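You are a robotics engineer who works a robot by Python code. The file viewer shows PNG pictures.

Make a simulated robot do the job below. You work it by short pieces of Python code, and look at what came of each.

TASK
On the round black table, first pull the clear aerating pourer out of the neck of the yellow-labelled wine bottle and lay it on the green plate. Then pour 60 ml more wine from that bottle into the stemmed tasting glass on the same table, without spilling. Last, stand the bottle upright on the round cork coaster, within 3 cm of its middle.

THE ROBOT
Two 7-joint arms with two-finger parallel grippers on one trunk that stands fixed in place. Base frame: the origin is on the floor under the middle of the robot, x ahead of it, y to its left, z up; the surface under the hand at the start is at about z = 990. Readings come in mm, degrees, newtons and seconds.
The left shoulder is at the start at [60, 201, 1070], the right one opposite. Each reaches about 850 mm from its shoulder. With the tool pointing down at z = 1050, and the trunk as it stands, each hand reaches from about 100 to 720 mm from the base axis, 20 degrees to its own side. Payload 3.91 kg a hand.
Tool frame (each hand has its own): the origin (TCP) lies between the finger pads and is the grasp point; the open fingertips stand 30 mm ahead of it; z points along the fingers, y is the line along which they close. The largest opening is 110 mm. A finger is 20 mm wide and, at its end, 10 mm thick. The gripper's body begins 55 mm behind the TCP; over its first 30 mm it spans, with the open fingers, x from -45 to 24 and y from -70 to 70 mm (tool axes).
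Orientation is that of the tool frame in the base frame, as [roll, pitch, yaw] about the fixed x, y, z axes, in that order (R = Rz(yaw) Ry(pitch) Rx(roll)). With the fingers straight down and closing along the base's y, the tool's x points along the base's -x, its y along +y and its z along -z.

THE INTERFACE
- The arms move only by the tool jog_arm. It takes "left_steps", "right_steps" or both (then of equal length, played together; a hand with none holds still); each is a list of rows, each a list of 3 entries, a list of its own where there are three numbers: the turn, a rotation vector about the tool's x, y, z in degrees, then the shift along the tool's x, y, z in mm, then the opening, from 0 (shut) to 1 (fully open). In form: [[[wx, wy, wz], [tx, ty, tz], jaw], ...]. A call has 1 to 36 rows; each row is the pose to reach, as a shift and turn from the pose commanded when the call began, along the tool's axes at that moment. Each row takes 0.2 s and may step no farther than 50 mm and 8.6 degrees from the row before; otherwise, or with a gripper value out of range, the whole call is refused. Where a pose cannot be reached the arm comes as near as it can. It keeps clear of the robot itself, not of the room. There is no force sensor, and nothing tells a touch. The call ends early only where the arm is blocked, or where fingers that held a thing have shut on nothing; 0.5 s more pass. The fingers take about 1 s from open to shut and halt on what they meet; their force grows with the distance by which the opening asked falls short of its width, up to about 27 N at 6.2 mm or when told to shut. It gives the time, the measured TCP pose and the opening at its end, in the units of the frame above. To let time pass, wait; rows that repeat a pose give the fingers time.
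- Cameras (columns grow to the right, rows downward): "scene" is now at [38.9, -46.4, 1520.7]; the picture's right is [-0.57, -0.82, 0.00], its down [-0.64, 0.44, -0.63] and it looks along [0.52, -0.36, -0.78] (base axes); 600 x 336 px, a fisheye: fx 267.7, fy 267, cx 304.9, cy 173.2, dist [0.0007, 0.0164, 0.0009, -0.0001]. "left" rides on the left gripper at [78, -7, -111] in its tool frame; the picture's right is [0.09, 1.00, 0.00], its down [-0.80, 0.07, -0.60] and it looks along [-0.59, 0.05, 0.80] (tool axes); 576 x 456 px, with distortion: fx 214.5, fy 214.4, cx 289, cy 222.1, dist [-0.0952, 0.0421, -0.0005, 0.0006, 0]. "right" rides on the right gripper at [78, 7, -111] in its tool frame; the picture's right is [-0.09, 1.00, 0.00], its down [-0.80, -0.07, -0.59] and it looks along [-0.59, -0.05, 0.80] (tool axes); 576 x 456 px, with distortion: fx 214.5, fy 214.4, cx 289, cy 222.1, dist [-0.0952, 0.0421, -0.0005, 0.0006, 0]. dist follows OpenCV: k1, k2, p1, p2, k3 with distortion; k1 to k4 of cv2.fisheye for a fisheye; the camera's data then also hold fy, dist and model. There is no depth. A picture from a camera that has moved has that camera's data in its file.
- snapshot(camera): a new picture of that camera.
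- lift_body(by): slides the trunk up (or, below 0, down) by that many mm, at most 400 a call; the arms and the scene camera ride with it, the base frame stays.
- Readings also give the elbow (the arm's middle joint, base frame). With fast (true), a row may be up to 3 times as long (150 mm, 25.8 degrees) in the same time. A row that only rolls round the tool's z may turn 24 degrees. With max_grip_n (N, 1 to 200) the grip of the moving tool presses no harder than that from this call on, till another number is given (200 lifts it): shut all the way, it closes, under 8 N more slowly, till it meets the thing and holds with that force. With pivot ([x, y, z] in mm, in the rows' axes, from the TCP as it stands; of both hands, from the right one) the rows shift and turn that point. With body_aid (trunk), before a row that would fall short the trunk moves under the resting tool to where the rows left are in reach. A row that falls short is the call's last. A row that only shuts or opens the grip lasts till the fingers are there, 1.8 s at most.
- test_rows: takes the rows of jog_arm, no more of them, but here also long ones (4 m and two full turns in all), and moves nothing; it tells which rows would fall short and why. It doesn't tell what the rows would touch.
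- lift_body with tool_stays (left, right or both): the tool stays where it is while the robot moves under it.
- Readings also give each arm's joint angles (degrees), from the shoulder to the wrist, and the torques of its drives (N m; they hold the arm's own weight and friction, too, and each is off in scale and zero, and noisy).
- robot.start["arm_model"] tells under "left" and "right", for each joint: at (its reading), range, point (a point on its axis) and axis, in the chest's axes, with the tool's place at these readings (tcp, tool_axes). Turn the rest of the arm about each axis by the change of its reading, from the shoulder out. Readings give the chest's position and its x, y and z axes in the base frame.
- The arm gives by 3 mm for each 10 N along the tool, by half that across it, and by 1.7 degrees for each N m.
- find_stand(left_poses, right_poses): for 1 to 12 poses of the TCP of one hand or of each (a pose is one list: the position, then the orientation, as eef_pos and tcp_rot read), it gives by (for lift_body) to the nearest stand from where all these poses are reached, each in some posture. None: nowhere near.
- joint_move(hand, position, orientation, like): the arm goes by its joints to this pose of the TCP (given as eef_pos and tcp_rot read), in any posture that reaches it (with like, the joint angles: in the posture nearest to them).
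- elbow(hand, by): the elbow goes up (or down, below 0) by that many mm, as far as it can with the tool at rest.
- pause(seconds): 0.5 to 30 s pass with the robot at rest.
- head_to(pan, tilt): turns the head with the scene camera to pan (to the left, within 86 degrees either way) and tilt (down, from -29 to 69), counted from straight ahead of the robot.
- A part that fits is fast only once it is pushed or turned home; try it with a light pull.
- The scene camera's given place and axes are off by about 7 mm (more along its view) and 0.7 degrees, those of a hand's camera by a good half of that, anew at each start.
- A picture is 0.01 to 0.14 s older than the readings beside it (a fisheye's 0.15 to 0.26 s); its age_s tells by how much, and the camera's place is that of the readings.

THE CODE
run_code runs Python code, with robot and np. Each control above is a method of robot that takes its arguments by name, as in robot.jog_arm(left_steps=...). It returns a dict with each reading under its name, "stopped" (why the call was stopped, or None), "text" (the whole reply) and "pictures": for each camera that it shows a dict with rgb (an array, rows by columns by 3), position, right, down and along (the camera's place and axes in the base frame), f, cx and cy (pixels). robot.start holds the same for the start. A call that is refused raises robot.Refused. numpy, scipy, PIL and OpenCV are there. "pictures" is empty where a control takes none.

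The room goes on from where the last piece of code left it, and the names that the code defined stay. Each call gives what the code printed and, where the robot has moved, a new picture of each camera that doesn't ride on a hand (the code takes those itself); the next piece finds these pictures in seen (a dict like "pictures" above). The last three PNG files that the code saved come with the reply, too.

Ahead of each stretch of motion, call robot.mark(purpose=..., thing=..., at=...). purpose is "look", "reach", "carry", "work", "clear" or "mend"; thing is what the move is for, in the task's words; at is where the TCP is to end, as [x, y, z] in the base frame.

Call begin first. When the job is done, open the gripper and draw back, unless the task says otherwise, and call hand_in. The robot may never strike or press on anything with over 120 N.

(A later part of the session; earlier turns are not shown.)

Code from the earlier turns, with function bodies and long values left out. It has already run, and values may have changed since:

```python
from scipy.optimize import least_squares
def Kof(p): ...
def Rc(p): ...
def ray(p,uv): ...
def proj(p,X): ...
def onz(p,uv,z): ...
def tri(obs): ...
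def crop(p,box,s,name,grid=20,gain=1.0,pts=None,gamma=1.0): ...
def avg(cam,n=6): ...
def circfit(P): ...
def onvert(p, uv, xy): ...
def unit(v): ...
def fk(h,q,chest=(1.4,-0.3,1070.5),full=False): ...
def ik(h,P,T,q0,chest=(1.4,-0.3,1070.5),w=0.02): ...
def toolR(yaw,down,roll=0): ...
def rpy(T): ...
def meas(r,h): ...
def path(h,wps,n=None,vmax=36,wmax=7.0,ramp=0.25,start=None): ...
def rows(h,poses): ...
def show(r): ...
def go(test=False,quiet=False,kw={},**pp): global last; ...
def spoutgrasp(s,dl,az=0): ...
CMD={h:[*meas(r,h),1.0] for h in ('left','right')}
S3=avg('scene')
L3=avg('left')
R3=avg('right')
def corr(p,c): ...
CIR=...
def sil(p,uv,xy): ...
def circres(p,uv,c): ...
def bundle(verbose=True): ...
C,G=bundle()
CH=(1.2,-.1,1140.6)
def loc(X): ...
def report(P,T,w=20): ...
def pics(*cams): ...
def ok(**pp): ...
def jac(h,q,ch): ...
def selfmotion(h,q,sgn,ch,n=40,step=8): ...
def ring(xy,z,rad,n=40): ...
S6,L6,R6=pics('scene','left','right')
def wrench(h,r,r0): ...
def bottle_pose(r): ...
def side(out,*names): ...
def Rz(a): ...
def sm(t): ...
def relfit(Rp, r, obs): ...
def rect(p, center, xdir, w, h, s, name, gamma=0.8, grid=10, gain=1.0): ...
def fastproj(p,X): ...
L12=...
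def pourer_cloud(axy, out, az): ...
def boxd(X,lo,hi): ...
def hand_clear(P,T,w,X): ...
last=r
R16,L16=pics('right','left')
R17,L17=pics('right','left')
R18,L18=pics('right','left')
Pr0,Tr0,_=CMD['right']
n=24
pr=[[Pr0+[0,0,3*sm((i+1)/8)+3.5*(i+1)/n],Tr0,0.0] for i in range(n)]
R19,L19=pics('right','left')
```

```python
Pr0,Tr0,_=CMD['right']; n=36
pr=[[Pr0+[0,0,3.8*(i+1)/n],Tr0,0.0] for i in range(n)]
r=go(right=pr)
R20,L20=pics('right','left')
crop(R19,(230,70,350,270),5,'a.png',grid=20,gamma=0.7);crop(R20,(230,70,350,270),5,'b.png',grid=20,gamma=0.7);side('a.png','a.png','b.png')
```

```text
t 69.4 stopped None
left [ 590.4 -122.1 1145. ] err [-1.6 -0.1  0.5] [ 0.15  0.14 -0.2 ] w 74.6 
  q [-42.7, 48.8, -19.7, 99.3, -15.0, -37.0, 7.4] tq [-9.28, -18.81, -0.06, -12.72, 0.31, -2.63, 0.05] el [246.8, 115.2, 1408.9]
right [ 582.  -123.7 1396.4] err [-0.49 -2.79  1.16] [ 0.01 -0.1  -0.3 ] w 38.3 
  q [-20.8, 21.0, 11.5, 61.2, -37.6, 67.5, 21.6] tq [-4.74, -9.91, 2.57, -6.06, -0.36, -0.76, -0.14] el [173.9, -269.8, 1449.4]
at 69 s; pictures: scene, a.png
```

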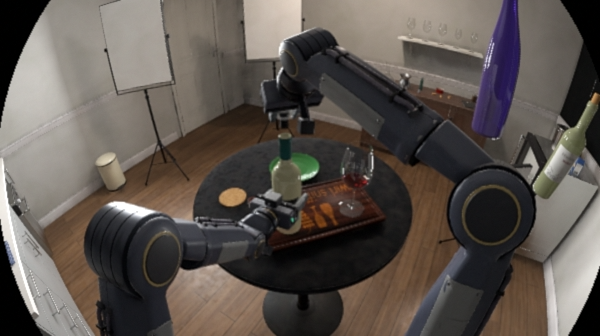

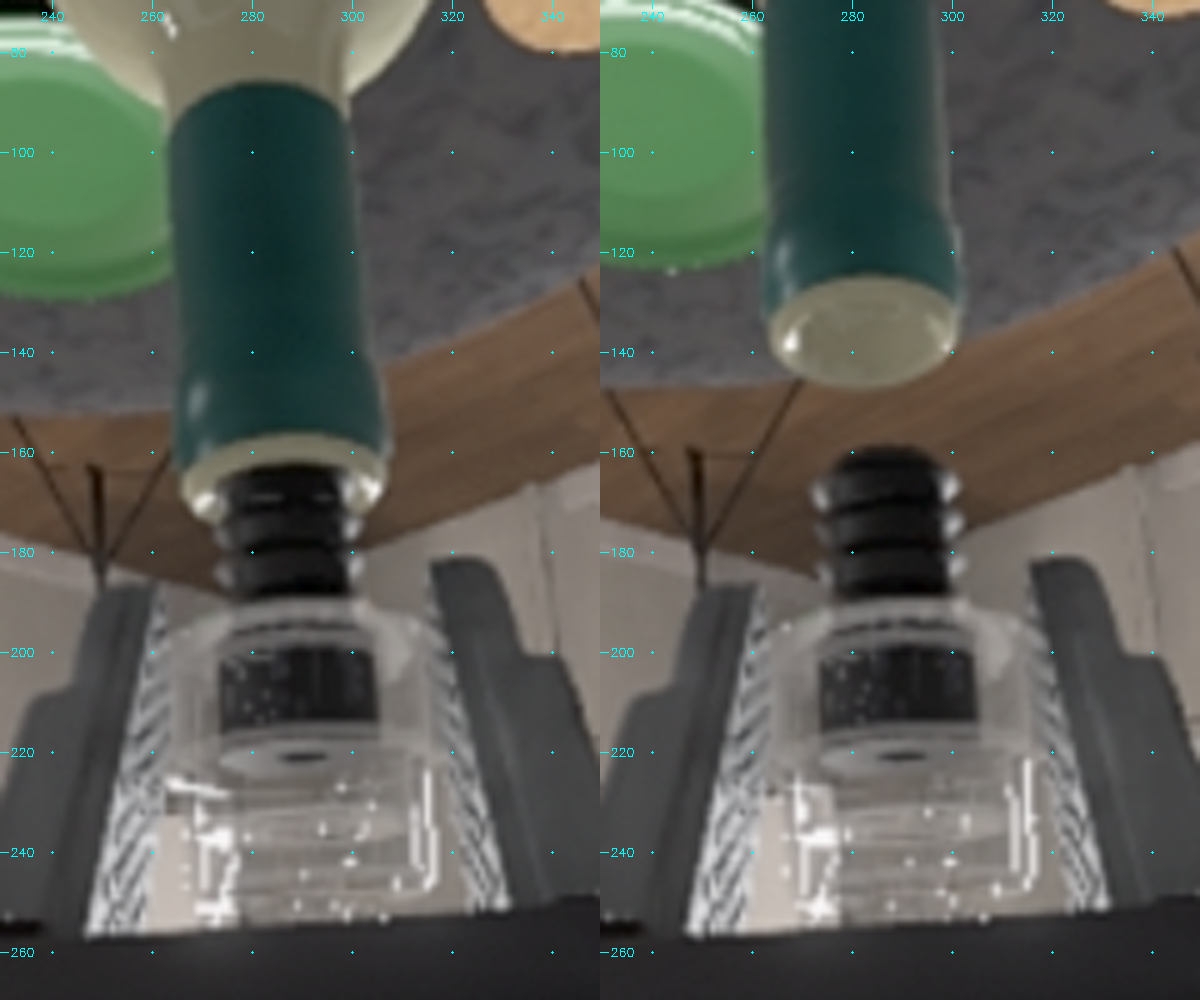

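```python
S20,=pics('scene')
FREE=last
print('lip',tri([(R20,(282.5,136)),(S20,(284,135))]))
# lip by apparent size
d1,d2=ray(R20,(263.6,137.5)),ray(R20,(301.4,134.5)); ang=np.arccos(d1@d2); print(ang,R20['position']+unit(d1+d2)*13.3/np.sin(ang/2))
ax=[591.5,-122.3]
for nm,uv in dict(lip=(282.5,136),end=(286.7,165),col0=(288,196),colw=(289,222),c1=(260,199),c2=(318,196)).items(): print(nm,onvert(R20,uv,ax))
crop(S20,(240,60,340,180),8,'a.png',grid=10,gamma=0.7)
crop(R20,(0,0,576,456),2,'b.png',grid=50,gamma=0.7)
crop(S20,(210,140,395,260),6,'c.png',grid=10,gamma=0.7)
```

```text
lip (array([ 596.18, -122.31, 1326.18]), [array([0., 0.]), array([0., 0.])])
0.1657471710356002 [ 581.38 -122.97 1335.55]
lip [ 591.51 -122.52 1329.14]
end [ 591.43 -120.77 1353.1 ]
col0 [ 591.45 -121.27 1376.73]
colw [ 591.47 -121.73 1395.42]
c1 [ 592.35 -141.13 1377.62]
c2 [ 590.49 -100.13 1378.08]
at 69 s; pictures: a.png, b.png, c.png
```

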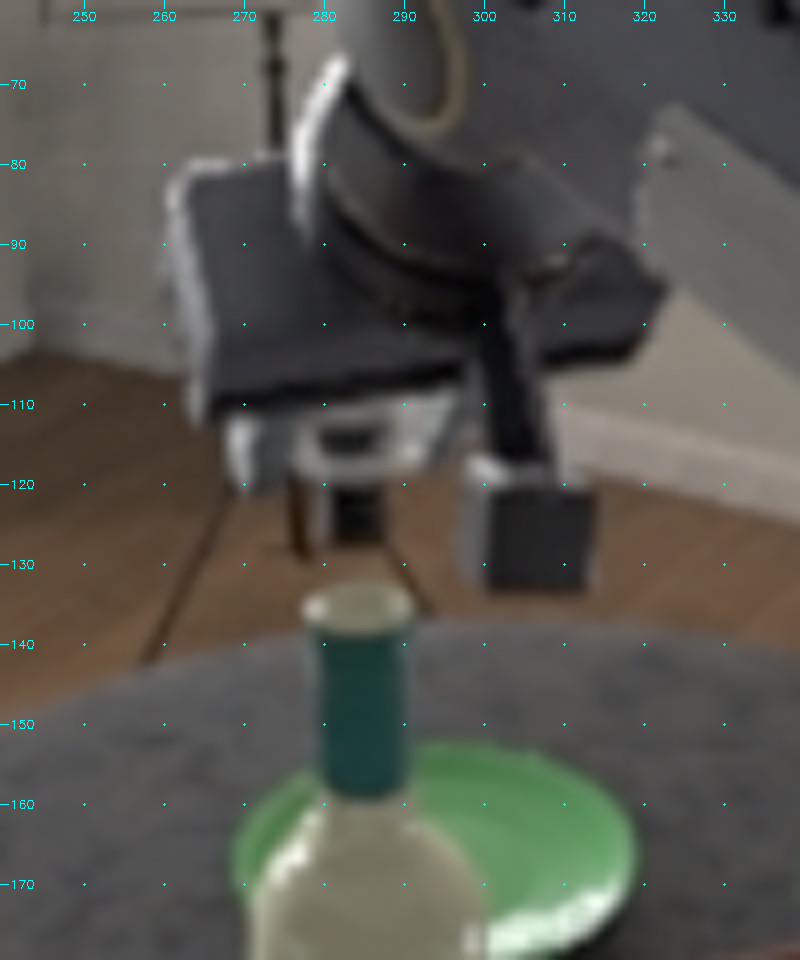

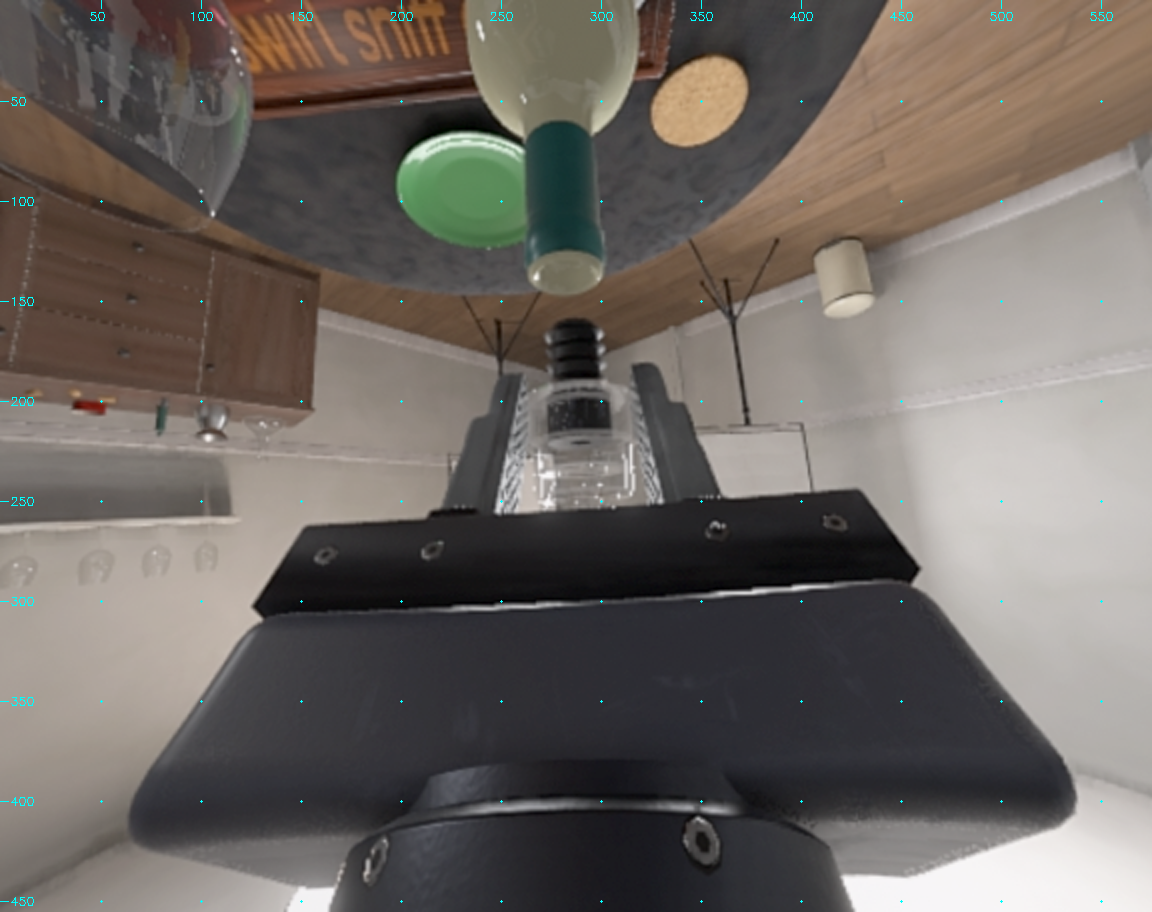

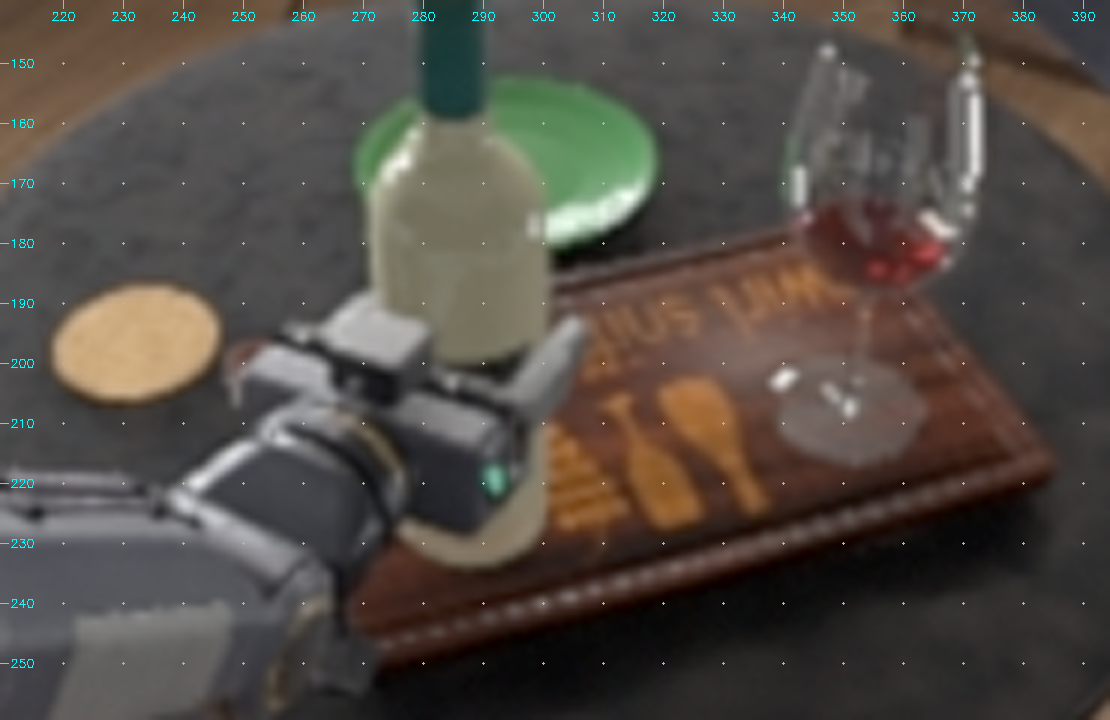

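```python
PF,TF=meas(FREE,'right'); PLF,TLF=meas(FREE,'left')
def pcloud(az): sp,bd=pourer_cloud([590,-121.5],57,az); st=np.concatenate([ring([590,-121.5],z,10,16) for z in (1353,1362,1370)]); return [(X-PF)@TF for X in (sp,bd,st)]
GL=np.array([619.4,-333.])
glasscloud=np.concatenate([ring(GL,z,rad,24) for z,rad in [(1025,43),(1060,5),(1100,5),(1135,15),(1150,35),(1170,46),(1190,46),(1210,44),(1230,39),(1250,35)]])
BOT=np.concatenate([ring([591,-122.3],z+10,rad,24) for z,rad in [(1022,37),(1060,37),(1100,37),(1140,37),(1180,37),(1205,37),(1225,30),(1245,16),(1280,15),(1319,15)]]); BOT=(BOT-PLF)@TLF
def segd(X,a,b):
    t=np.clip((X-a)@(b-a)/((b-a)@(b-a)),0,1); return np.linalg.norm(X-a-t[:,None]*(b-a),axis=1).min()
def armclear(h,q,X,w=60):
    P,T,pts,_=fk(h,q,CH,True); return round(min(segd(X,pts[1],pts[3])-60,segd(X,pts[3],pts[5])-55,min(hand_clear(P,T,w,X).values())))
def report(P,T,az):
    sp,bd,st=[X@T.T+P for X in pcloud(az)]; pc=G['plate'][:2]
    for nm,X in (('spout',sp),('tip',sp[-32:]),('collar',bd[:96]),('stop',st)): print('  ',nm,X.mean(0),'low',X[:,2].min().round(1),'r',np.linalg.norm(X.mean(0)[:2]-pc).round())
    F=np.array([P+T@np.array([a,b*32,30]) for a in(-10,10) for b in (-1,1)]); print('   finger',F[F[:,2].argmin()])
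    for tz in (-55,-85):
        F=np.array([P+T@np.array([a,b,tz]) for a,b in[(-45,25),(-45,-25),(-26,70),(-26,-70)]]); print('   body',F[F[:,2].argmin()])
for roll,yaw,dn,P in ((-180,-6,38,[862,-205,1024]),(-180,-6,34,[872,-205,1026]),(-160,-6,34,[872,-205,1026]),(-195,-6,34,[872,-205,1026])):
    T=toolR(yaw,dn,roll); q,e=ik('right',np.array(P),T,[0,80,0,20,-30,20,-160],CH); print(roll,dn,q,round(e,1),'glass',armclear('right',q,glasscloud)); report(np.array(P),T,-68)
```

```text
-180 38 [  -1.86   81.11   -3.17   17.93  -32.26   31.24 -160.8 ] 0.0 glass 38
   spout [ 815.65 -185.89 1006.31] low 991.6 r 107.0
   tip [ 783.93 -167.33  998.98] low 991.6 r 142.0
   collar [ 872.96 -207.48 1016.  ] low 997.1 r 46.0
   stop [ 897.05 -210.02 1018.32] low 1008.3 r 22.0
   finger [ 882.73 -175.    997.65]
   body [ 788.73 -222.44 1022.4 ]
   body [ 765.22 -219.97 1040.87]
-180 34 [  -1.75   82.86   -4.41   16.04  -33.18   27.41 -159.13] 0.0 glass 41
   spout [ 827.   -186.03 1005.  ] low 988.0 r 96.0
   tip [ 795.86 -167.53  995.35] low 988.0 r 131.0
   collar [ 883.48 -207.53 1018.8 ] low 999.6 r 36.0
   stop [ 907.35 -210.06 1022.8 ] low 1012.3 r 12.0
   finger [ 894.52 -175.19 1000.93]
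   body [ 799.01 -222.47 1019.45]
   body [ 774.28 -219.87 1036.22]
-160 34 [  -2.03   82.89   -6.49   16.03  -30.64   27.25 -139.7 ] 0.0 glass 41
   spout [ 832.62 -172.5  1011.19] low 999.7 r 95.0
   tip [ 806.1  -146.33 1007.15] low 999.7 r 131.0
   collar [ 883.2  -207.61 1018.39] low 999.4 r 36.0
   stop [ 905.91 -215.77 1021.56] low 1011.2 r 13.0
   finger [ 882.64 -232.91  992.36]
   body [ 797.53 -205.32 1014.61]
   body [ 772.8  -202.72 1031.39]
-195 34 [  -0.62   82.83    4.05   16.1   -43.38   28.13 -172.  ] 0.0 glass 39
   spout [ 824.55 -197.59 1003.19] low 983.5 r 95.0
   tip [ 790.97 -186.22  991.03] low 983.5 r 131.0
   collar [ 883.68 -207.36 1019.06] low 1000.0 r 36.0
   stop [ 907.69 -205.54 1022.6 ] low 1012.2 r 13.0
   finger [ 889.72 -178.38  994.35]
   body [ 800.19 -184.88 1015.36]
   body [ 775.45 -182.28 1032.13]
at 69 s; pictures: none, as the robot has not moved
```

```python
n=30
Ph=np.array([845,-210,1085.]); Th=toolR(-11,36,-163)
pr=path('right',[((650,-140,1385),toolR(2,45,-45),0),((760,-175,1250),toolR(-5,40,-115),0),(Ph,Th,0)],n=n,ramp=0.2)
Ppark=np.array([590,25,1185.]); Tpark=toolR(-8,10)
pl=path('left',[((590,-85,1168),toolR(-30,10),0),(Ppark,Tpark,0)],n=14,ramp=.35)
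pl=[list(CMD['left'])]*2+pl; pl+= [pl[-1]]*(n-len(pl))
q=np.array(last['right_joint angles']); ql=np.array(last['left_joint angles']); mins=[]
for i in range(n):
    q,e=ik('right',pr[i][0],pr[i][1],q,CH); ql,e2=ik('left',pl[i][0],pl[i][1],ql,CH)
    bot=BOT@pl[i][1].T+pl[i][0]; pc=np.concatenate(pcloud(-75))@pr[i][1].T+pr[i][0]
    c=[armclear('right',q,glasscloud,38),armclear('right',q,bot,38),round(np.linalg.norm(pc[:,None]-bot[None],axis=2).min()),round(np.linalg.norm(pc[:,None]-glasscloud[None],axis=2).min())]; mins.append(min(c))
    if i%2: print(i,pr[i][0],q.round(),round(e,1),c,pc[:,2].min().round())
print(min(mins)); good=ok(left=pl,right=pr)
```

```text
1 [ 585.84 -121.81 1395.21] [-20.  22.  12.  60. -38.  67.  19.] 0.0 [187, 38, 23, 198] 1351.0
3 [ 595.87 -124.54 1394.72] [-19.  24.  12.  58. -38.  68.  12.] 0.0 [185, 31, 17, 192] 1350.0
5 [ 612.69 -129.2  1392.79] [-18.  26.  13.  55. -39.  68.   0.] 0.0 [184, 16, 25, 184] 1348.0
7 [ 633.08 -135.03 1388.99] [-16.  30.  14.  51. -41.  67. -13.] 0.0 [185, 38, 52, 176] 1344.0
9 [ 653.75 -141.12 1383.85] [-15.  33.  16.  47. -43.  67. -27.] 0.0 [179, 43, 88, 170] 1340.0
11 [ 674.48 -147.3  1370.5 ] [-13.  35.  17.  46. -45.  65. -40.] 0.0 [156, 59, 126, 163] 1329.0
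13 [ 695.32 -153.62 1347.47] [-11.  38.  17.  46. -47.  61. -51.] 0.0 [131, 93, 138, 156] 1309.0
15 [ 716.47 -160.25 1317.65] [ -9.  40.  18.  47. -49.  56. -62.] 0.0 [111, 114, 141, 153] 1283.0
17 [ 738.11 -167.37 1283.96] [ -7.  44.  18.  48. -52.  52. -73.] 0.0 [96, 121, 145, 155] 1253.0
19 [ 760.46 -175.16 1249.31] [ -5.  48.  18.  47. -56.  48. -84.] 0.0 [87, 115, 143, 156] 1221.0
21 [ 783.68 -183.96 1210.44] [ -4.  53.  17.  45. -59.  45. -94.] 0.0 [74, 103, 159, 162] 1183.0
23 [ 807.74 -193.82 1164.01] [  -2.   59.   16.   41.  -63.   41. -105.] 0.0 [67, 99, 180, 172] 1137.0
25 [ 828.29 -202.65 1121.14] [  -1.   65.   15.   37.  -65.   38. -114.] 0.0 [53, 94, 200, 189] 1094.0
27 [ 840.82 -208.15 1094.12] [  -0.   69.   15.   33.  -66.   36. -120.] 0.0 [43, 102, 214, 200] 1067.0
29 [ 845. -210. 1085.] [  -0.   71.   15.   31.  -67.   35. -122.] 0.0 [41, 105, 218, 198] 1058.0
12
every row is in reach
at 69 s; pictures: scene
```

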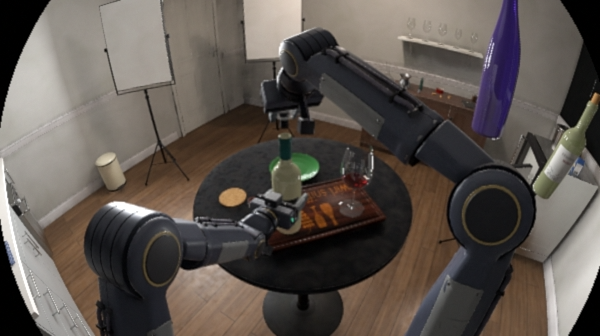

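```python
Ph=np.array([845,-203,1085.])
pr=path('right',[((630,-138,1412),toolR(3,45,-35),0),((760,-170,1260),toolR(-5,40,-115),0),(Ph,Th,0)],n=n,ramp=0.2)
pl=path('left',[((590,-80,1158),toolR(-30,10),0),(Ppark,Tpark,0)],n=14,ramp=.35)
pl+= [pl[-1]]*(n-len(pl))
q=np.array(last['right_joint angles']); mins=[]
for i in range(n):
    q,e=ik('right',pr[i][0],pr[i][1],q,CH)
    bot=BOT@pl[i][1].T+pl[i][0]; pc=np.concatenate(pcloud(-75))@pr[i][1].T+pr[i][0]
    mins.append(min(armclear('right',q,glasscloud,38),armclear('right',q,bot,38),round(np.linalg.norm(pc[:,None]-bot[None],axis=2).min())))
print(mins)
if min(mins)>18 and ok(left=pl,right=pr):
    robot.mark(purpose='carry',thing='clear aerating pourer to the green plate',at=[868,-215,1028])
    r=go(left=pl,right=pr)
    S21,L21,R21=pics('scene','left','right')
    P,T=meas(r,'right'); pc=np.concatenate(pcloud(-68))[::5]@T.T+P
    crop(R21,(100,60,480,300),3,'a.png',grid=20,gamma=0.7,pts=proj(R21,ring(G['plate'],1005,100.4,80)))
    crop(L21,(40,0,280,150),5,'b.png',grid=20,gamma=0.7)
    crop(S21,(210,110,395,260),6,'c.png',grid=20,gamma=0.7)
```

```text
[24, 24, 23, 24, 33, 41, 59, 78, 84, 83, 82, 86, 93, 101, 108, 113, 114, 107, 102, 94, 87, 80, 76, 74, 66, 59, 53, 49, 48, 47]
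every row is in reach
t 76.3 stopped None
left [ 590.7   25.1 1185.6] err [0.7 0.1 0.6] [-0.08  0.21 -0.29] w 74.6 
  q [-58.9, 41.1, -41.8, 111.3, 21.8, -35.9, -7.7] tq [-8.22, -13.36, -2.24, -12.75, -0.06, -2.64, 0.05] el [177.0, 108.4, 1444.9]
right [ 844.5 -205.  1086.4] err [-0.5 -2.   1.4] [ 0.05 -0.32 -0.03] w 38.3 
  q [-1.5, 69.1, 11.5, 33.7, -65.5, 33.8, -119.6] tq [-8.28, -20.22, 2.35, -6.13, -0.39, -0.66, -0.18] el [376.5, -234.7, 1257.9]
at 76 s; pictures: scene, a.png, b.png, c.png
```

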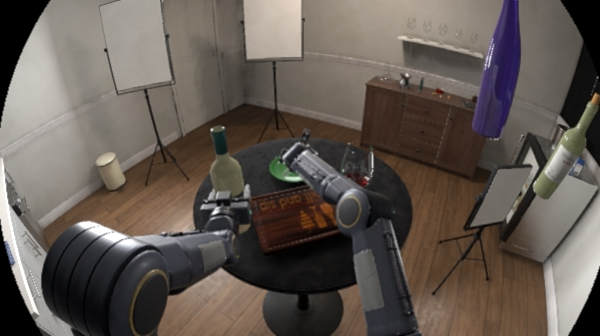

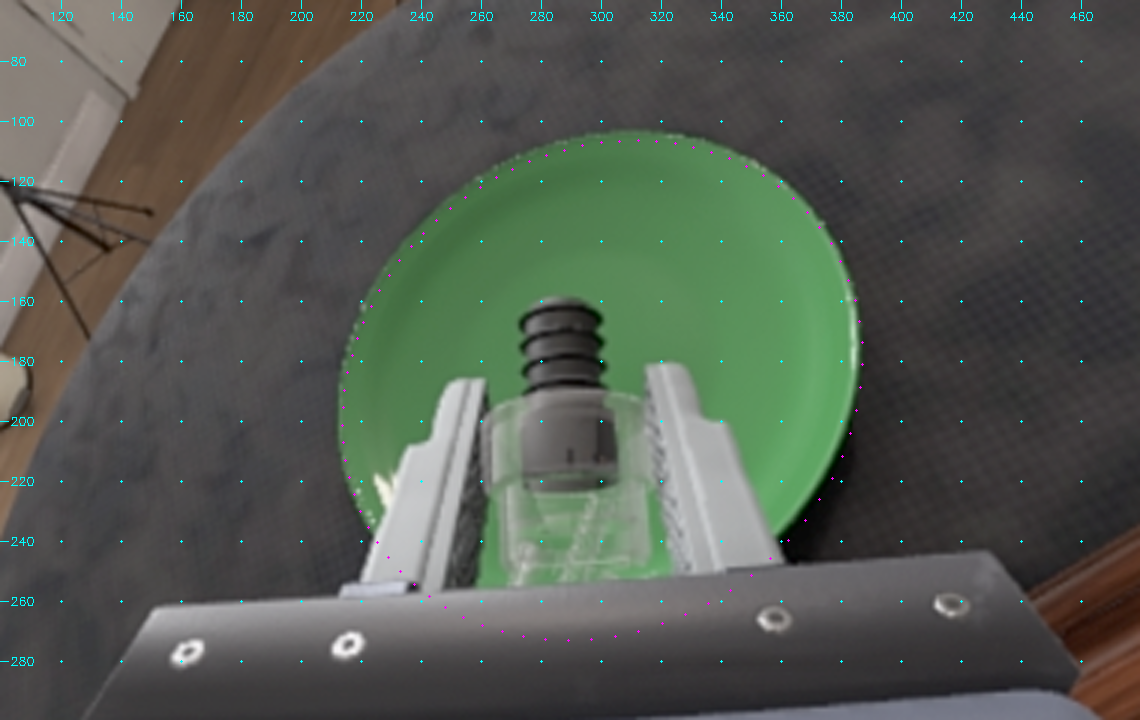

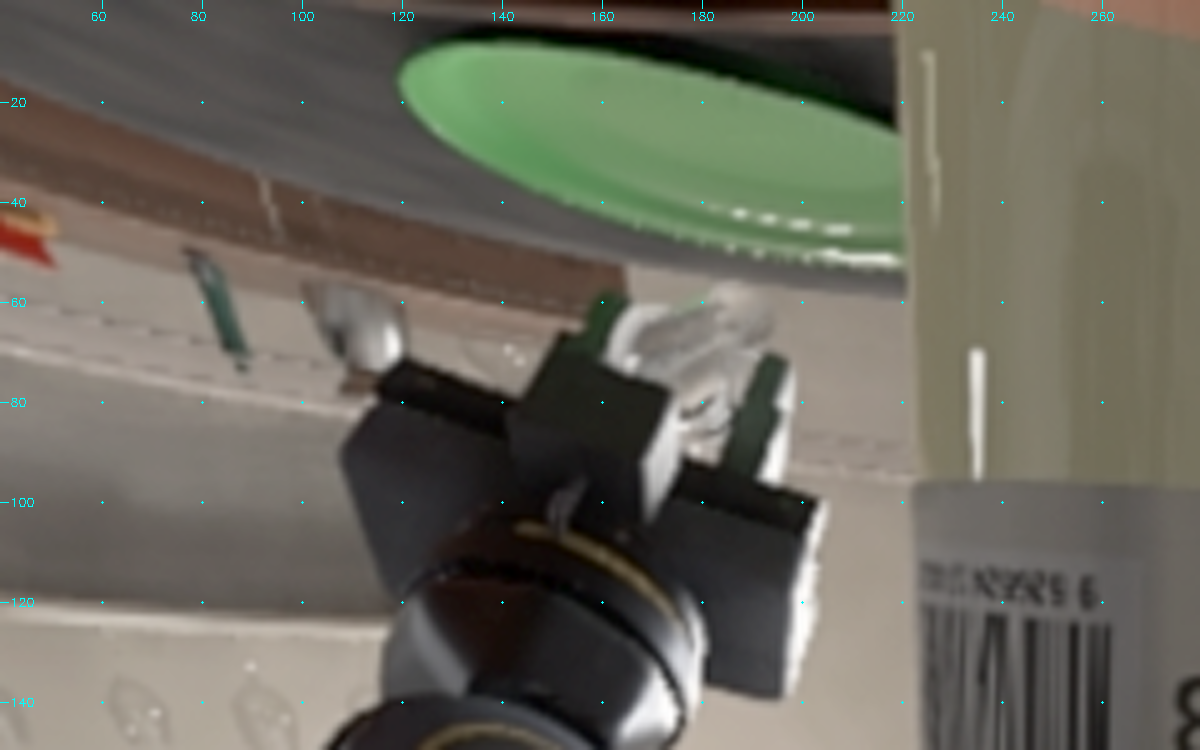

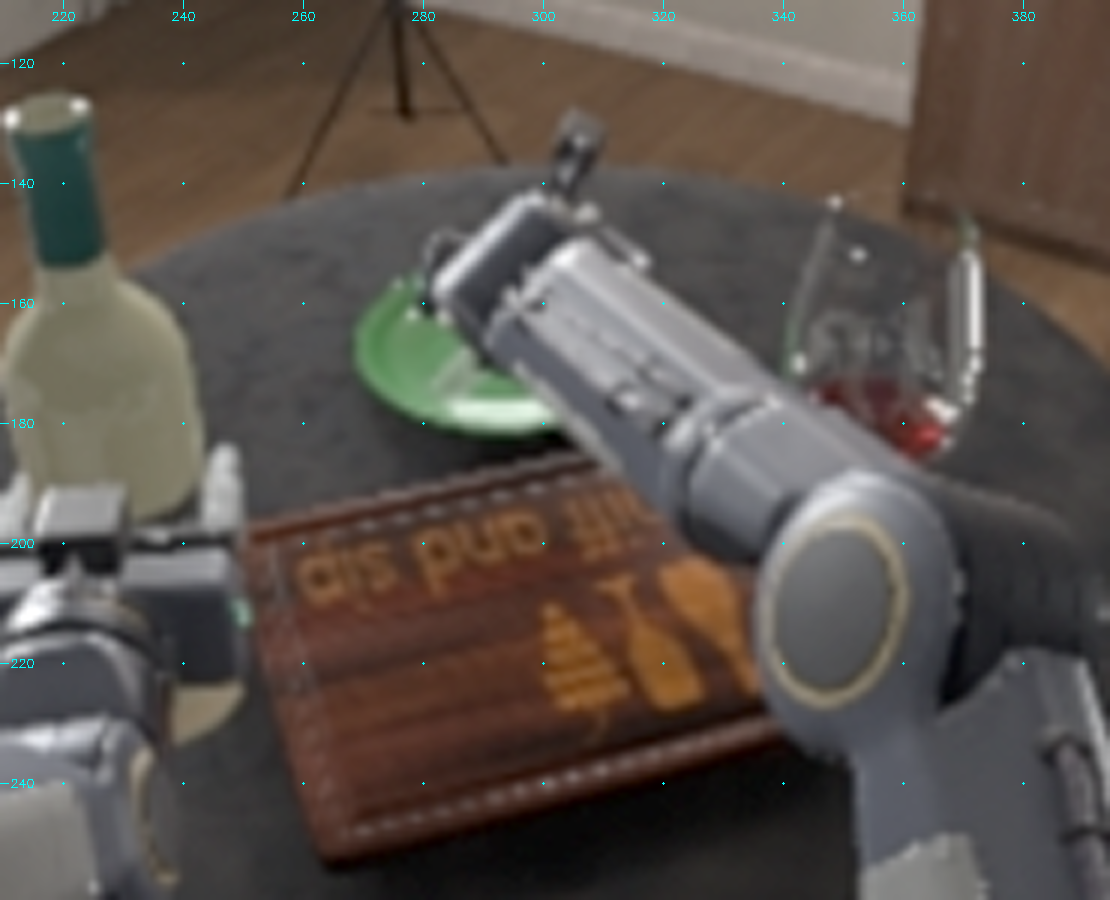

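```python
obs=[(R21,[(212,200),(222,158),(250,123.5),(310,102.8),(360,118),(386,175),(375,218),(360,237),(222,236)]),(L21,[(119.3,17),(140,7.7),(180,13),(210,22.7),(210,53),(180,50),(150,41),(130,30)]),(corr(R3,C[2]),CIR['plate'][1]['R3']),(corr(L3,C[1]),CIR['plate'][1]['L3']),(corr(S3,C[0]),CIR['plate'][1]['S3'])]
s=least_squares(lambda c:np.concatenate([circres(p,uv,c) for p,uv in obs]),G['plate']); PLATE=s.x; print(PLATE,s.fun.round(1))
print(circfit(onz(R21,[(300,146),(260,163),(342,190),(331,160)],995)))
P,T=meas(last,'right')
print('tip tri',tri([(L21,(189,61)),(S21,(283,175))]))
for az in (-50,-65,-80,-95):
    X=(pcloud(az)[0]@T.T+P)[-64:-16].mean(0); print(az,X,proj(L21,X),proj(S21,X))
print('tray far edge',onz(R21,[(445,258),(478,238)],1024),onz(L21,[(150,3),(200,4)],1024))
crop(L21,(100,0,240,120),8,'b.png',grid=20,gamma=0.7,pts=proj(L21,np.r_[pcloud(-68)[0].reshape(-1,16,3).mean(1)@T.T+P,[P+T@np.array([a,b*19.2,30]) for a in (-10,10) for b in (-1,1)],[P+T@np.array([-45,b*20,z]) for z in (-55,-85) for b in (-1,1)],ring(PLATE,PLATE[2],PLATE[3])]))
```

```text
[ 921.35 -213.21 1008.2   100.8 ] [-0.4 -0.2  0.6 -0.1  0.7 -0.8 -0.2 -1.1 -0.1  0.7 -1.1 -0.  -0.8 -0.1  2.   2.7  2.4  0.5  1.3  1.5  1.4  0.7 -0.3 -1.4 -1.3 -1.1 -0.7 -3.   1.2 -1.6  1.7
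 -1.6  2.5  0.1 -0.8 -1.  -0.9  0.3  1.1  1. ]
(array([ 913.04, -206.15,   58.93]), array([ 0.31, -0.11,  0.17, -0.37]))
tip tri (array([ 784.45, -144.59, 1069.97]), [array([-0.3, -0.2]), array([-0.1, -0.1])])
-50 [ 784.53 -148.82 1058.95] [184.77  50.37] [284.24 177.28]
-65 [ 784.52 -146.77 1066.58] [186.9   57.57] [283.56 175.61]
-80 [ 783.7  -146.6  1074.43] [187.31  64.54] [283.46 173.93]
-95 [ 782.13 -148.33 1081.97] [186.04  70.89] [283.95 172.34]
tray far edge [[ 780.39 -293.22 1024.  ]
 [ 783.   -321.35 1024.  ]] [[ 764.69 -172.38 1024.  ]
 [ 756.56 -108.86 1024.  ]]
at 76 s; pictures: b.png
```

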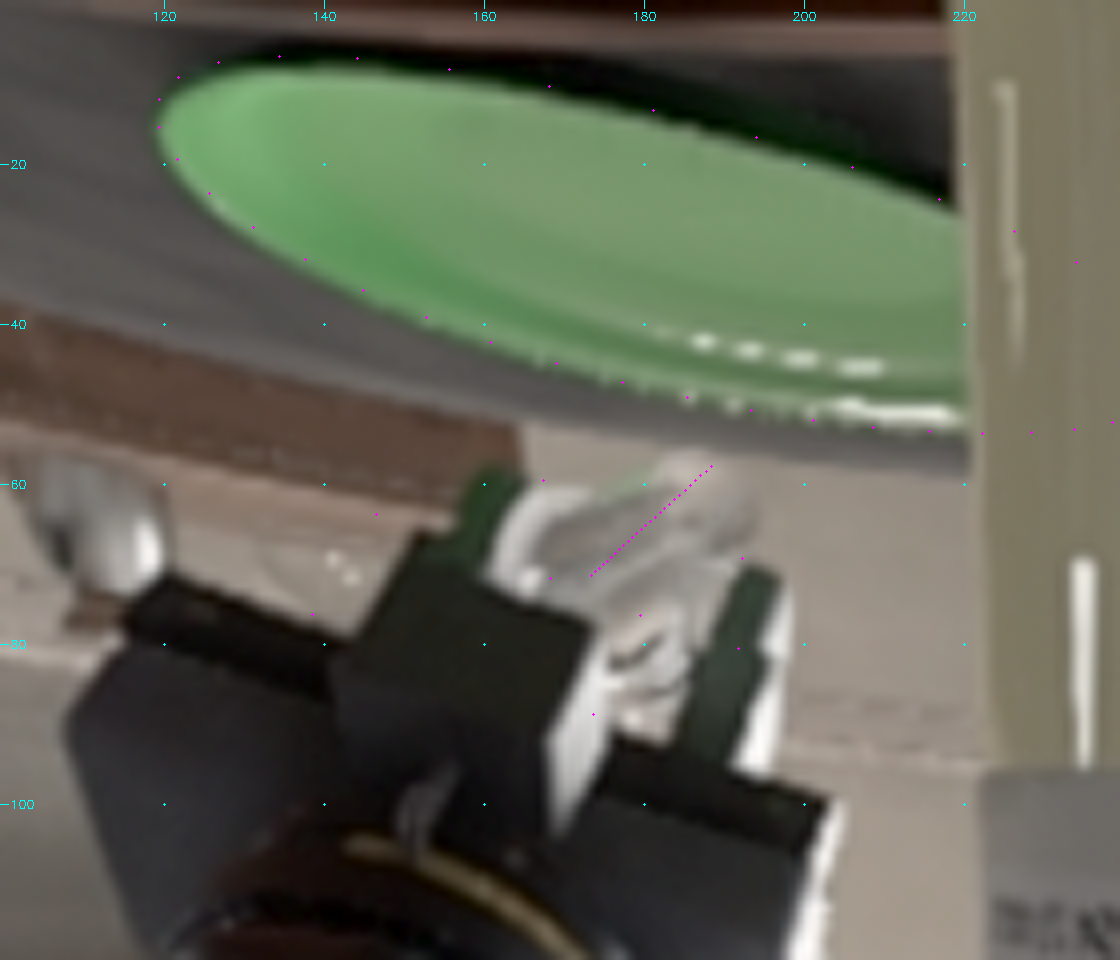

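```python
from scipy.optimize import minimize
def ground(X):
    r=np.linalg.norm(X[:,:2]-PLATE[:2],axis=1); g=np.where(r<102,np.interp(r,[0,58,80,100],[995,995,1003,1008]),990.)
    return np.where(X[:,0]<755-0.085*(X[:,1]+15)+4,1025.,g)
hb=np.array([[a,b,z] for z in range(-125,-54,10) for a,b in [(-24,68),(-24,-68),(24,68),(24,-68)]]+[[-45,b,z] for z in range(-95,-54,10) for b in(-24,24)],float)
fing=np.array([[a,b,30] for a in(-10,10) for b in(-33,-20,20,33)],float)
sp,bd,st=pcloud(-70); sh=np.array([62,-201.5,1139.])
def ev(x):
    P=x[:3]; T=toolR(*x[3:]); W=lambda X:X@T.T+P; c=lambda X:(W(X)[:,2]-ground(W(X))).min()
    wr=P-205*T[:,2]; rr=lambda X:np.linalg.norm(W(X).mean(0)[:2]-PLATE[:2])
    return dict(reach=np.linalg.norm(wr-sh),wy=wr[1],sp=c(sp),col=c(bd),st=c(st),f=c(fing),hb=c(hb),tip=rr(sp[-32:]),mid=rr(bd[-24:]),rcol=rr(bd[:96]))
from scipy.optimize import differential_evolution
for drop in (6,12):
    def cost(x):
        e=ev(x); p=lambda v:max(0,v)*10
        return e['tip']*.5+e['mid']+p(e['reach']-646)+p(-185-e['wy'])+p(1-e['sp'])+p(1-e['col'])+p(1-e['st'])+p(3-e['f'])+p(7-e['hb'])+p(e['col']-drop)+p(e['sp']-drop-8)
    s=differential_evolution(cost,[(840,900),(-290,-170),(1015,1050),(-35,10),(25,50),(-200,-110)],seed=0,maxiter=120,popsize=12,polish=False)
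    print(drop,s.x,{k:round(float(v),1) for k,v in ev(s.x).items()})
print(last['chest position'],last['chest axes'])
```

```text
6 [ 863.09 -200.24 1030.97  -15.5    37.4  -164.71] {'reach': 645.9, 'wy': -156.7, 'sp': 1.0, 'col': 6.0, 'st': 19.9, 'f': 3.2, 'hb': 12.0, 'tip': 141.7, 'mid': 72.1, 'rcol': 48.8}
12 [ 880.7  -220.89 1033.29  -12.22   30.31 -154.34] {'reach': 646.0, 'wy': -183.4, 'sp': 1.1, 'col': 12.0, 'st': 24.8, 'f': 3.0, 'hb': 7.1, 'tip': 113.4, 'mid': 50.0, 'rcol': 31.6}
[3.2, -1.1, 1139.7] [[1.0, 0.0, -0.0034], [0.0, 1.0, 0.0004], [0.0034, -0.0004, 1.0]]
at 76 s; pictures: none, as the robot has not moved
```

```python
Play=np.array([879,-218,1033.]); Tlay=toolR(-12.2,30.5,-155)
pr=path('right',[((868,-213,1055),toolR(-12,32.5,-158),0),(Play,Tlay,0)],n=8,ramp=.35)
if ok(right=pr):
    robot.mark(purpose='carry',thing='clear aerating pourer onto the green plate',at=Play.tolist())
    r=go(right=pr)
    S22,L22,R22=pics('scene','left','right')
    crop(R22,(100,30,480,300),3,'a.png',grid=20,gamma=0.8,pts=proj(R22,ring(PLATE,PLATE[2],PLATE[3],80)))
    crop(L22,(80,0,240,120),7,'b.png',grid=20,gamma=0.7)
    crop(S22,(240,120,395,230),7,'c.png',grid=20,gamma=0.7)
```

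```text
every row is in reach
t 79.0 stopped None
left [ 590.6   25.1 1185.7] err [0.6 0.1 0.7] [-0.08  0.21 -0.29] w 74.6 
  q [-58.9, 41.0, -41.8, 111.4, 21.8, -35.9, -7.7] tq [-8.15, -13.44, -2.2, -12.64, -0.04, -2.6, 0.06] el [177.0, 108.4, 1444.9]
right [ 877.5 -220.1 1036.6] err [-1.5 -2.1  3.6] [-0.14  0.1   0.07] w 38.3 
  q [-0.3, 82.0, 9.7, 17.8, -65.5, 28.6, -113.3] tq [-8.27, -21.52, 1.33, -6.01, -0.33, -0.68, -0.19] el [394.3, -214.4, 1183.8]
at 79 s; pictures: scene, a.png, b.png, c.png
```

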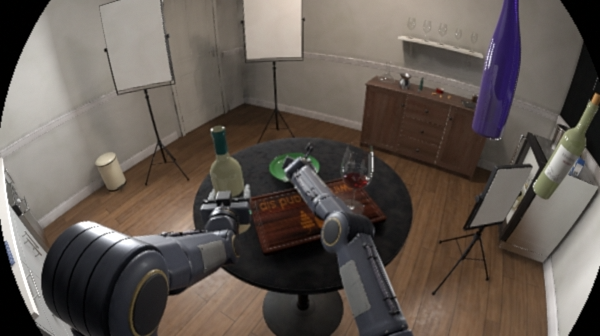

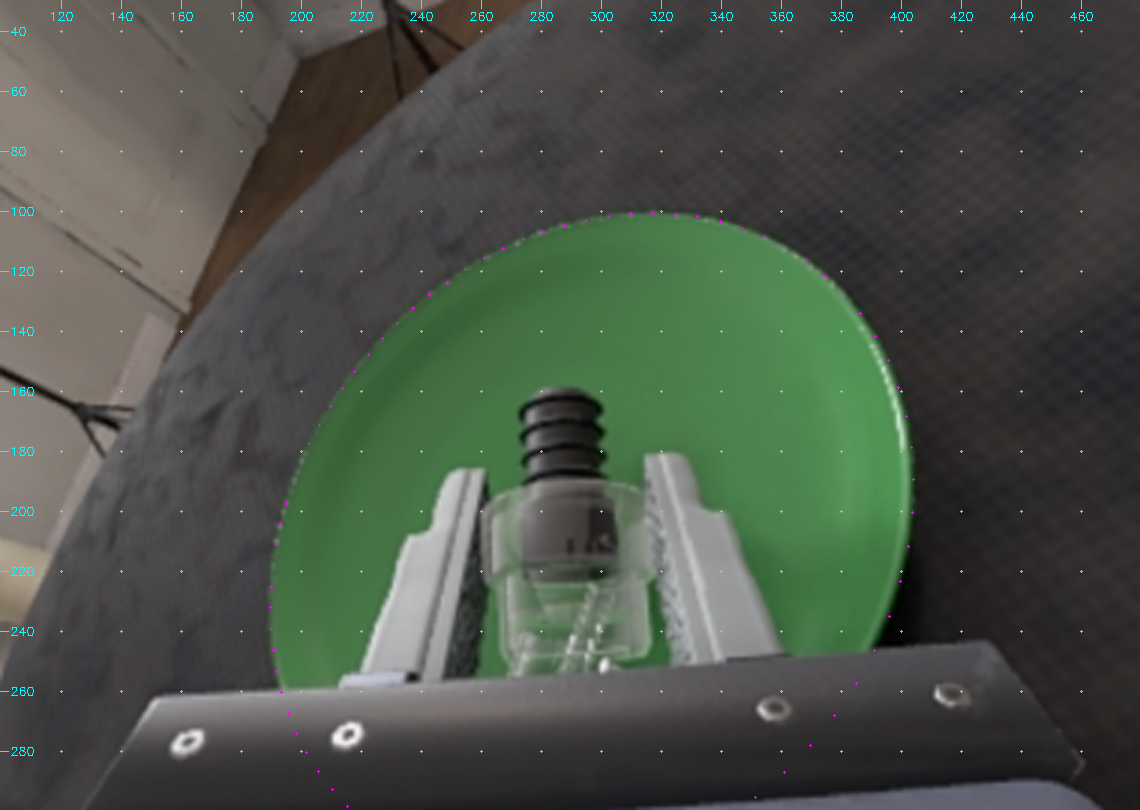

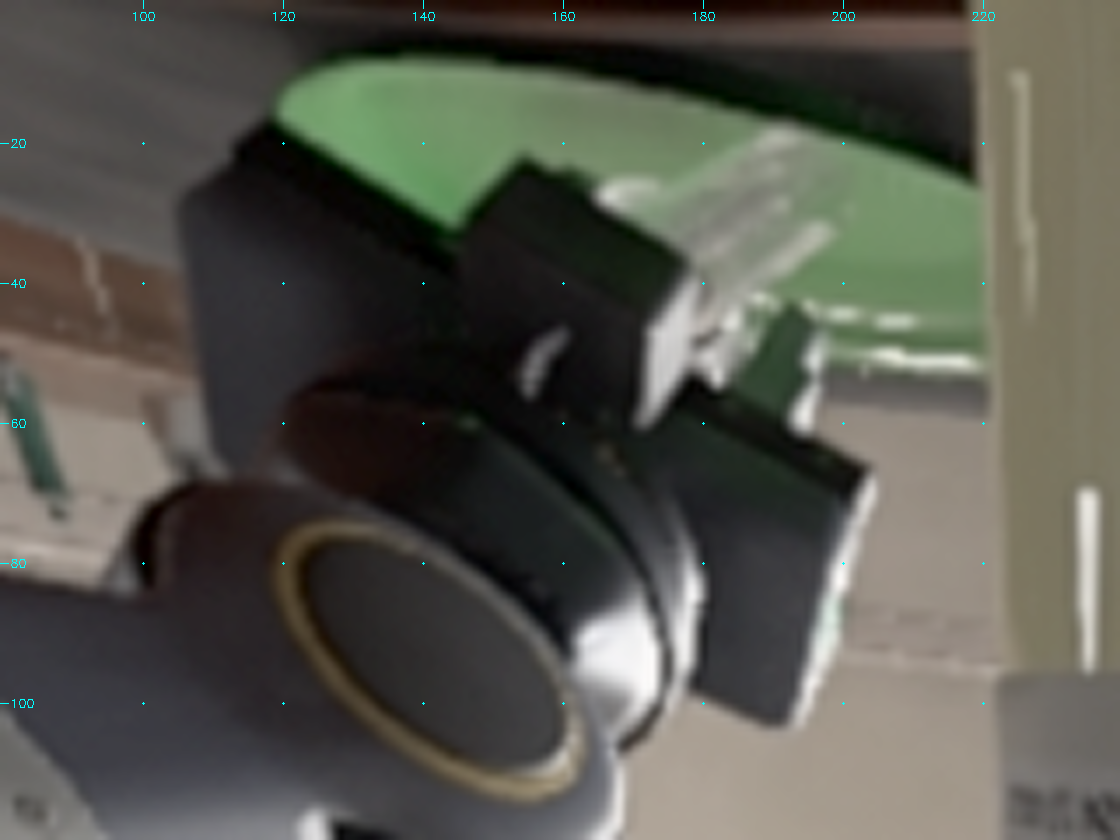

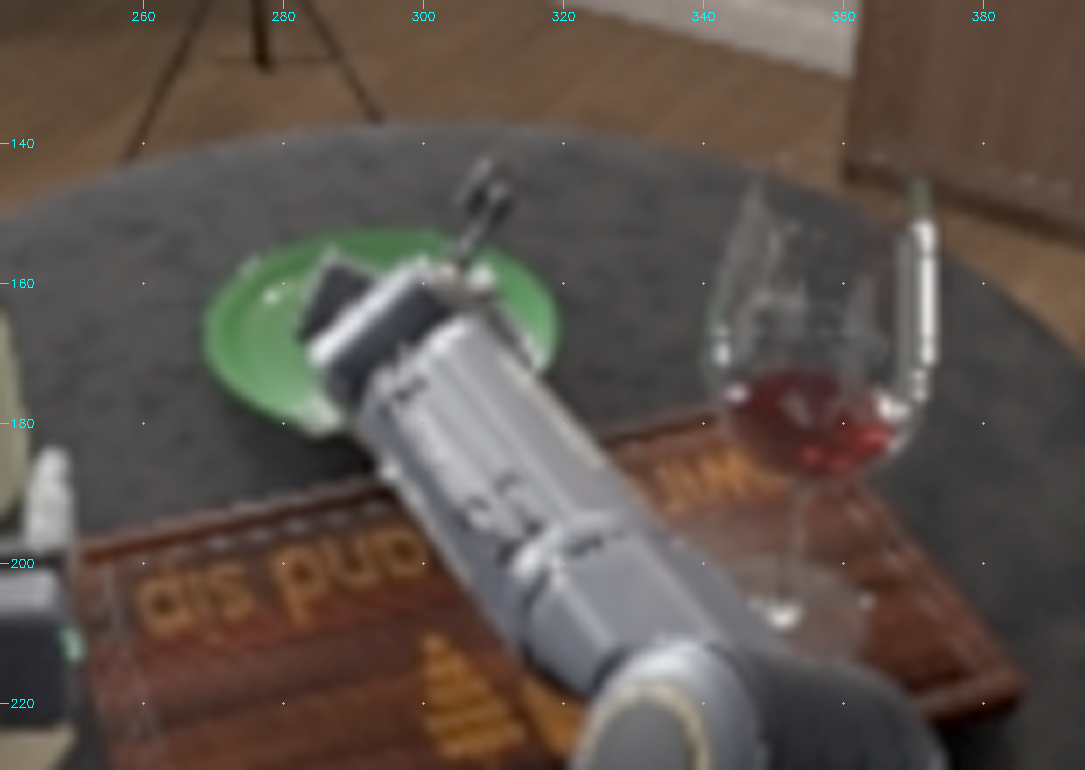

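```python
Play2=Play+[2.5,0,-4.5]
robot.mark(purpose='carry',thing='clear aerating pourer onto the green plate',at=Play2.tolist())
r=go(right=[[Play+[1.5,0,-2.8],Tlay,0],[Play2,Tlay,0]])
robot.mark(purpose='clear',thing='clear aerating pourer on the green plate',at=Play2.tolist())
r=go(right=[[Play2,Tlay,0.46]])
S23,L23,R23=pics('scene','left','right')
crop(R23,(100,30,480,300),3,'a.png',grid=20,gamma=0.8,pts=proj(R23,ring(PLATE,PLATE[2],PLATE[3],80)))
crop(L23,(80,0,240,120),7,'b.png',grid=20,gamma=0.7)
```

```text
t 79.7 stopped None
left [ 590.6   25.  1185.7] err [ 0.6 -0.   0.7] [-0.08  0.21 -0.29] w 74.6 
  q [-58.9, 41.0, -41.8, 111.4, 21.8, -35.9, -7.7] tq [-7.97, -13.4, -2.16, -12.65, -0.09, -2.63, 0.09] el [177.0, 108.4, 1444.9]
right [ 880.  -219.5 1029.7] err [-1.5 -1.5  1.2] [-0.13  0.26 -0.18] w 38.3 
  q [-0.3, 84.2, 11.2, 14.1, -64.3, 29.4, -116.4] tq [-8.55, -20.19, 1.29, -5.78, -0.27, -0.62, -0.18] el [395.3, -212.5, 1174.5]
t 80.5 stopped None
left [ 590.5   25.4 1185.7] err [0.5 0.4 0.7] [-0.09  0.11 -0.19] w 74.6 
  q [-58.8, 41.1, -41.8, 111.3, 21.8, -35.9, -7.7] tq [-7.91, -12.9, -2.24, -12.95, -0.08, -2.58, 0.07] el [177.0, 108.4, 1444.9]
right [ 880.1 -218.8 1030.2] err [-1.4 -0.8  1.7] [-0.19 -0.17 -0.09] w 50.9 
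  q [-0.3, 83.8, 10.4, 15.1, -65.0, 28.7, -114.8] tq [-7.63, -19.03, 0.63, -5.01, -0.31, -0.36, -0.03] el [392.9, -212.2, 1176.9]
at 81 s; pictures: scene, a.png, b.png
```

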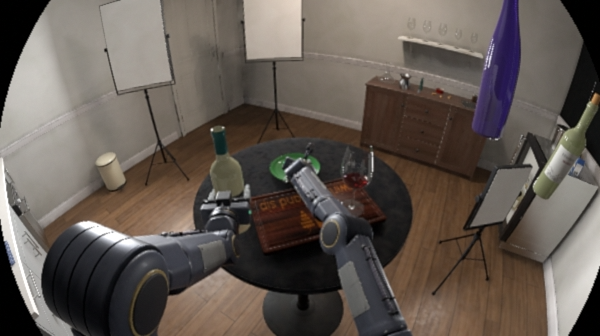

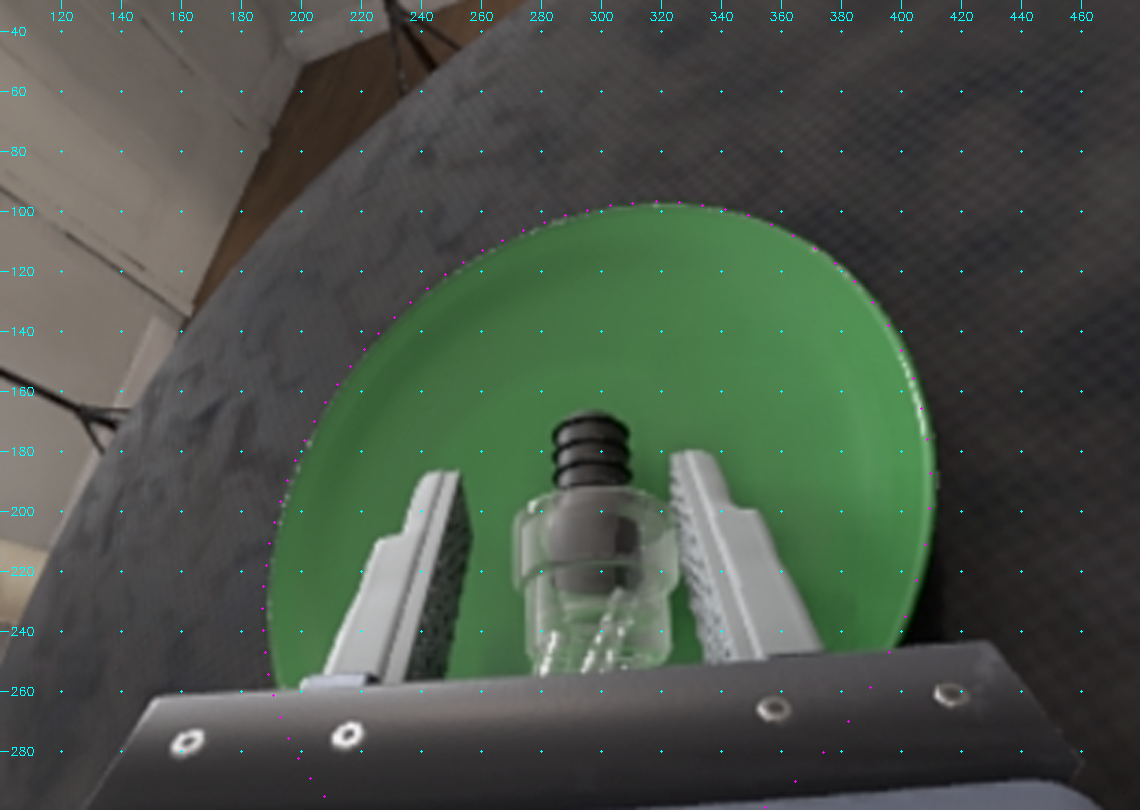

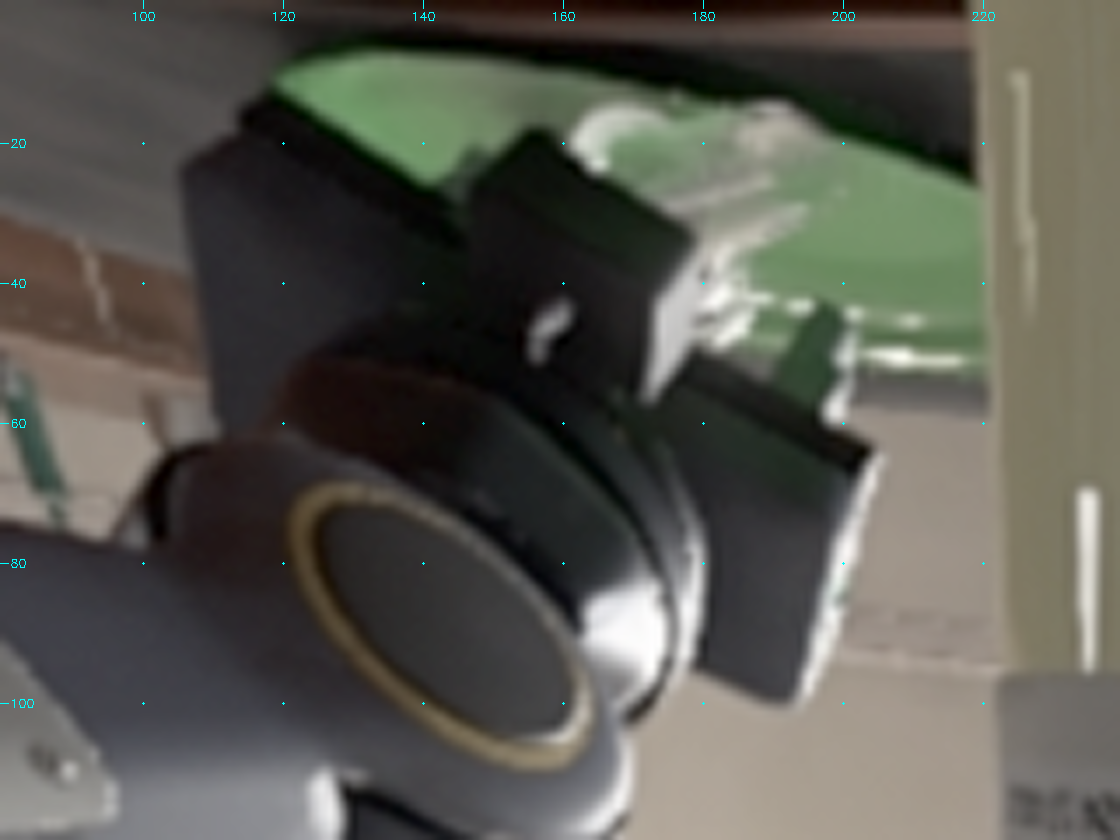

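```python
Pup=np.array([835,-208,1095.])
pr=path('right',[(Play2+18*Tlay[:,0]-14*Tlay[:,2]+2*Tlay[:,1],Tlay,.46),(Pup,toolR(-11,30,-152),.6)],n=6,ramp=.35)
if ok(right=pr):
    robot.mark(purpose='clear',thing='clear aerating pourer on the green plate',at=Pup.tolist())
    r=go(right=pr)
    S24,L24,R24=pics('scene','left','right')
    crop(R24,(100,30,480,300),3,'a.png',grid=20,gamma=0.8,pts=proj(R24,ring(PLATE,PLATE[2],PLATE[3],80)))
    crop(L24,(80,0,240,120),7,'b.png',grid=20,gamma=0.7)
rect(L6,[*GL,1190],None,120,150,5,'c.png',0.9);rect(L12,[*GL,1190],None,120,150,5,'d.png',0.9);side('c.png','c.png','d.png')
```

```text
every row is in reach
t 82.8 stopped None
left [ 590.7   25.1 1185.6] err [0.7 0.1 0.6] [-0.09  0.11 -0.29] w 74.6 
  q [-58.8, 41.0, -41.8, 111.3, 21.8, -35.8, -7.7] tq [-8.03, -13.57, -2.31, -12.59, -0.06, -2.63, 0.06] el [177.0, 108.4, 1444.9]
right [ 834.  -208.6 1097.7] err [-1.  -0.6  2.7] [-0.31 -0.11 -0.03] w 65.1 
  q [-3.3, 63.8, 3.1, 45.1, -76.3, 25.2, -90.7] tq [-8.04, -19.74, 1.65, -6.03, -0.55, -0.55, -0.08] el [361.8, -234.6, 1288.9]
at 83 s; pictures: scene, a.png, b.png, c.png
```

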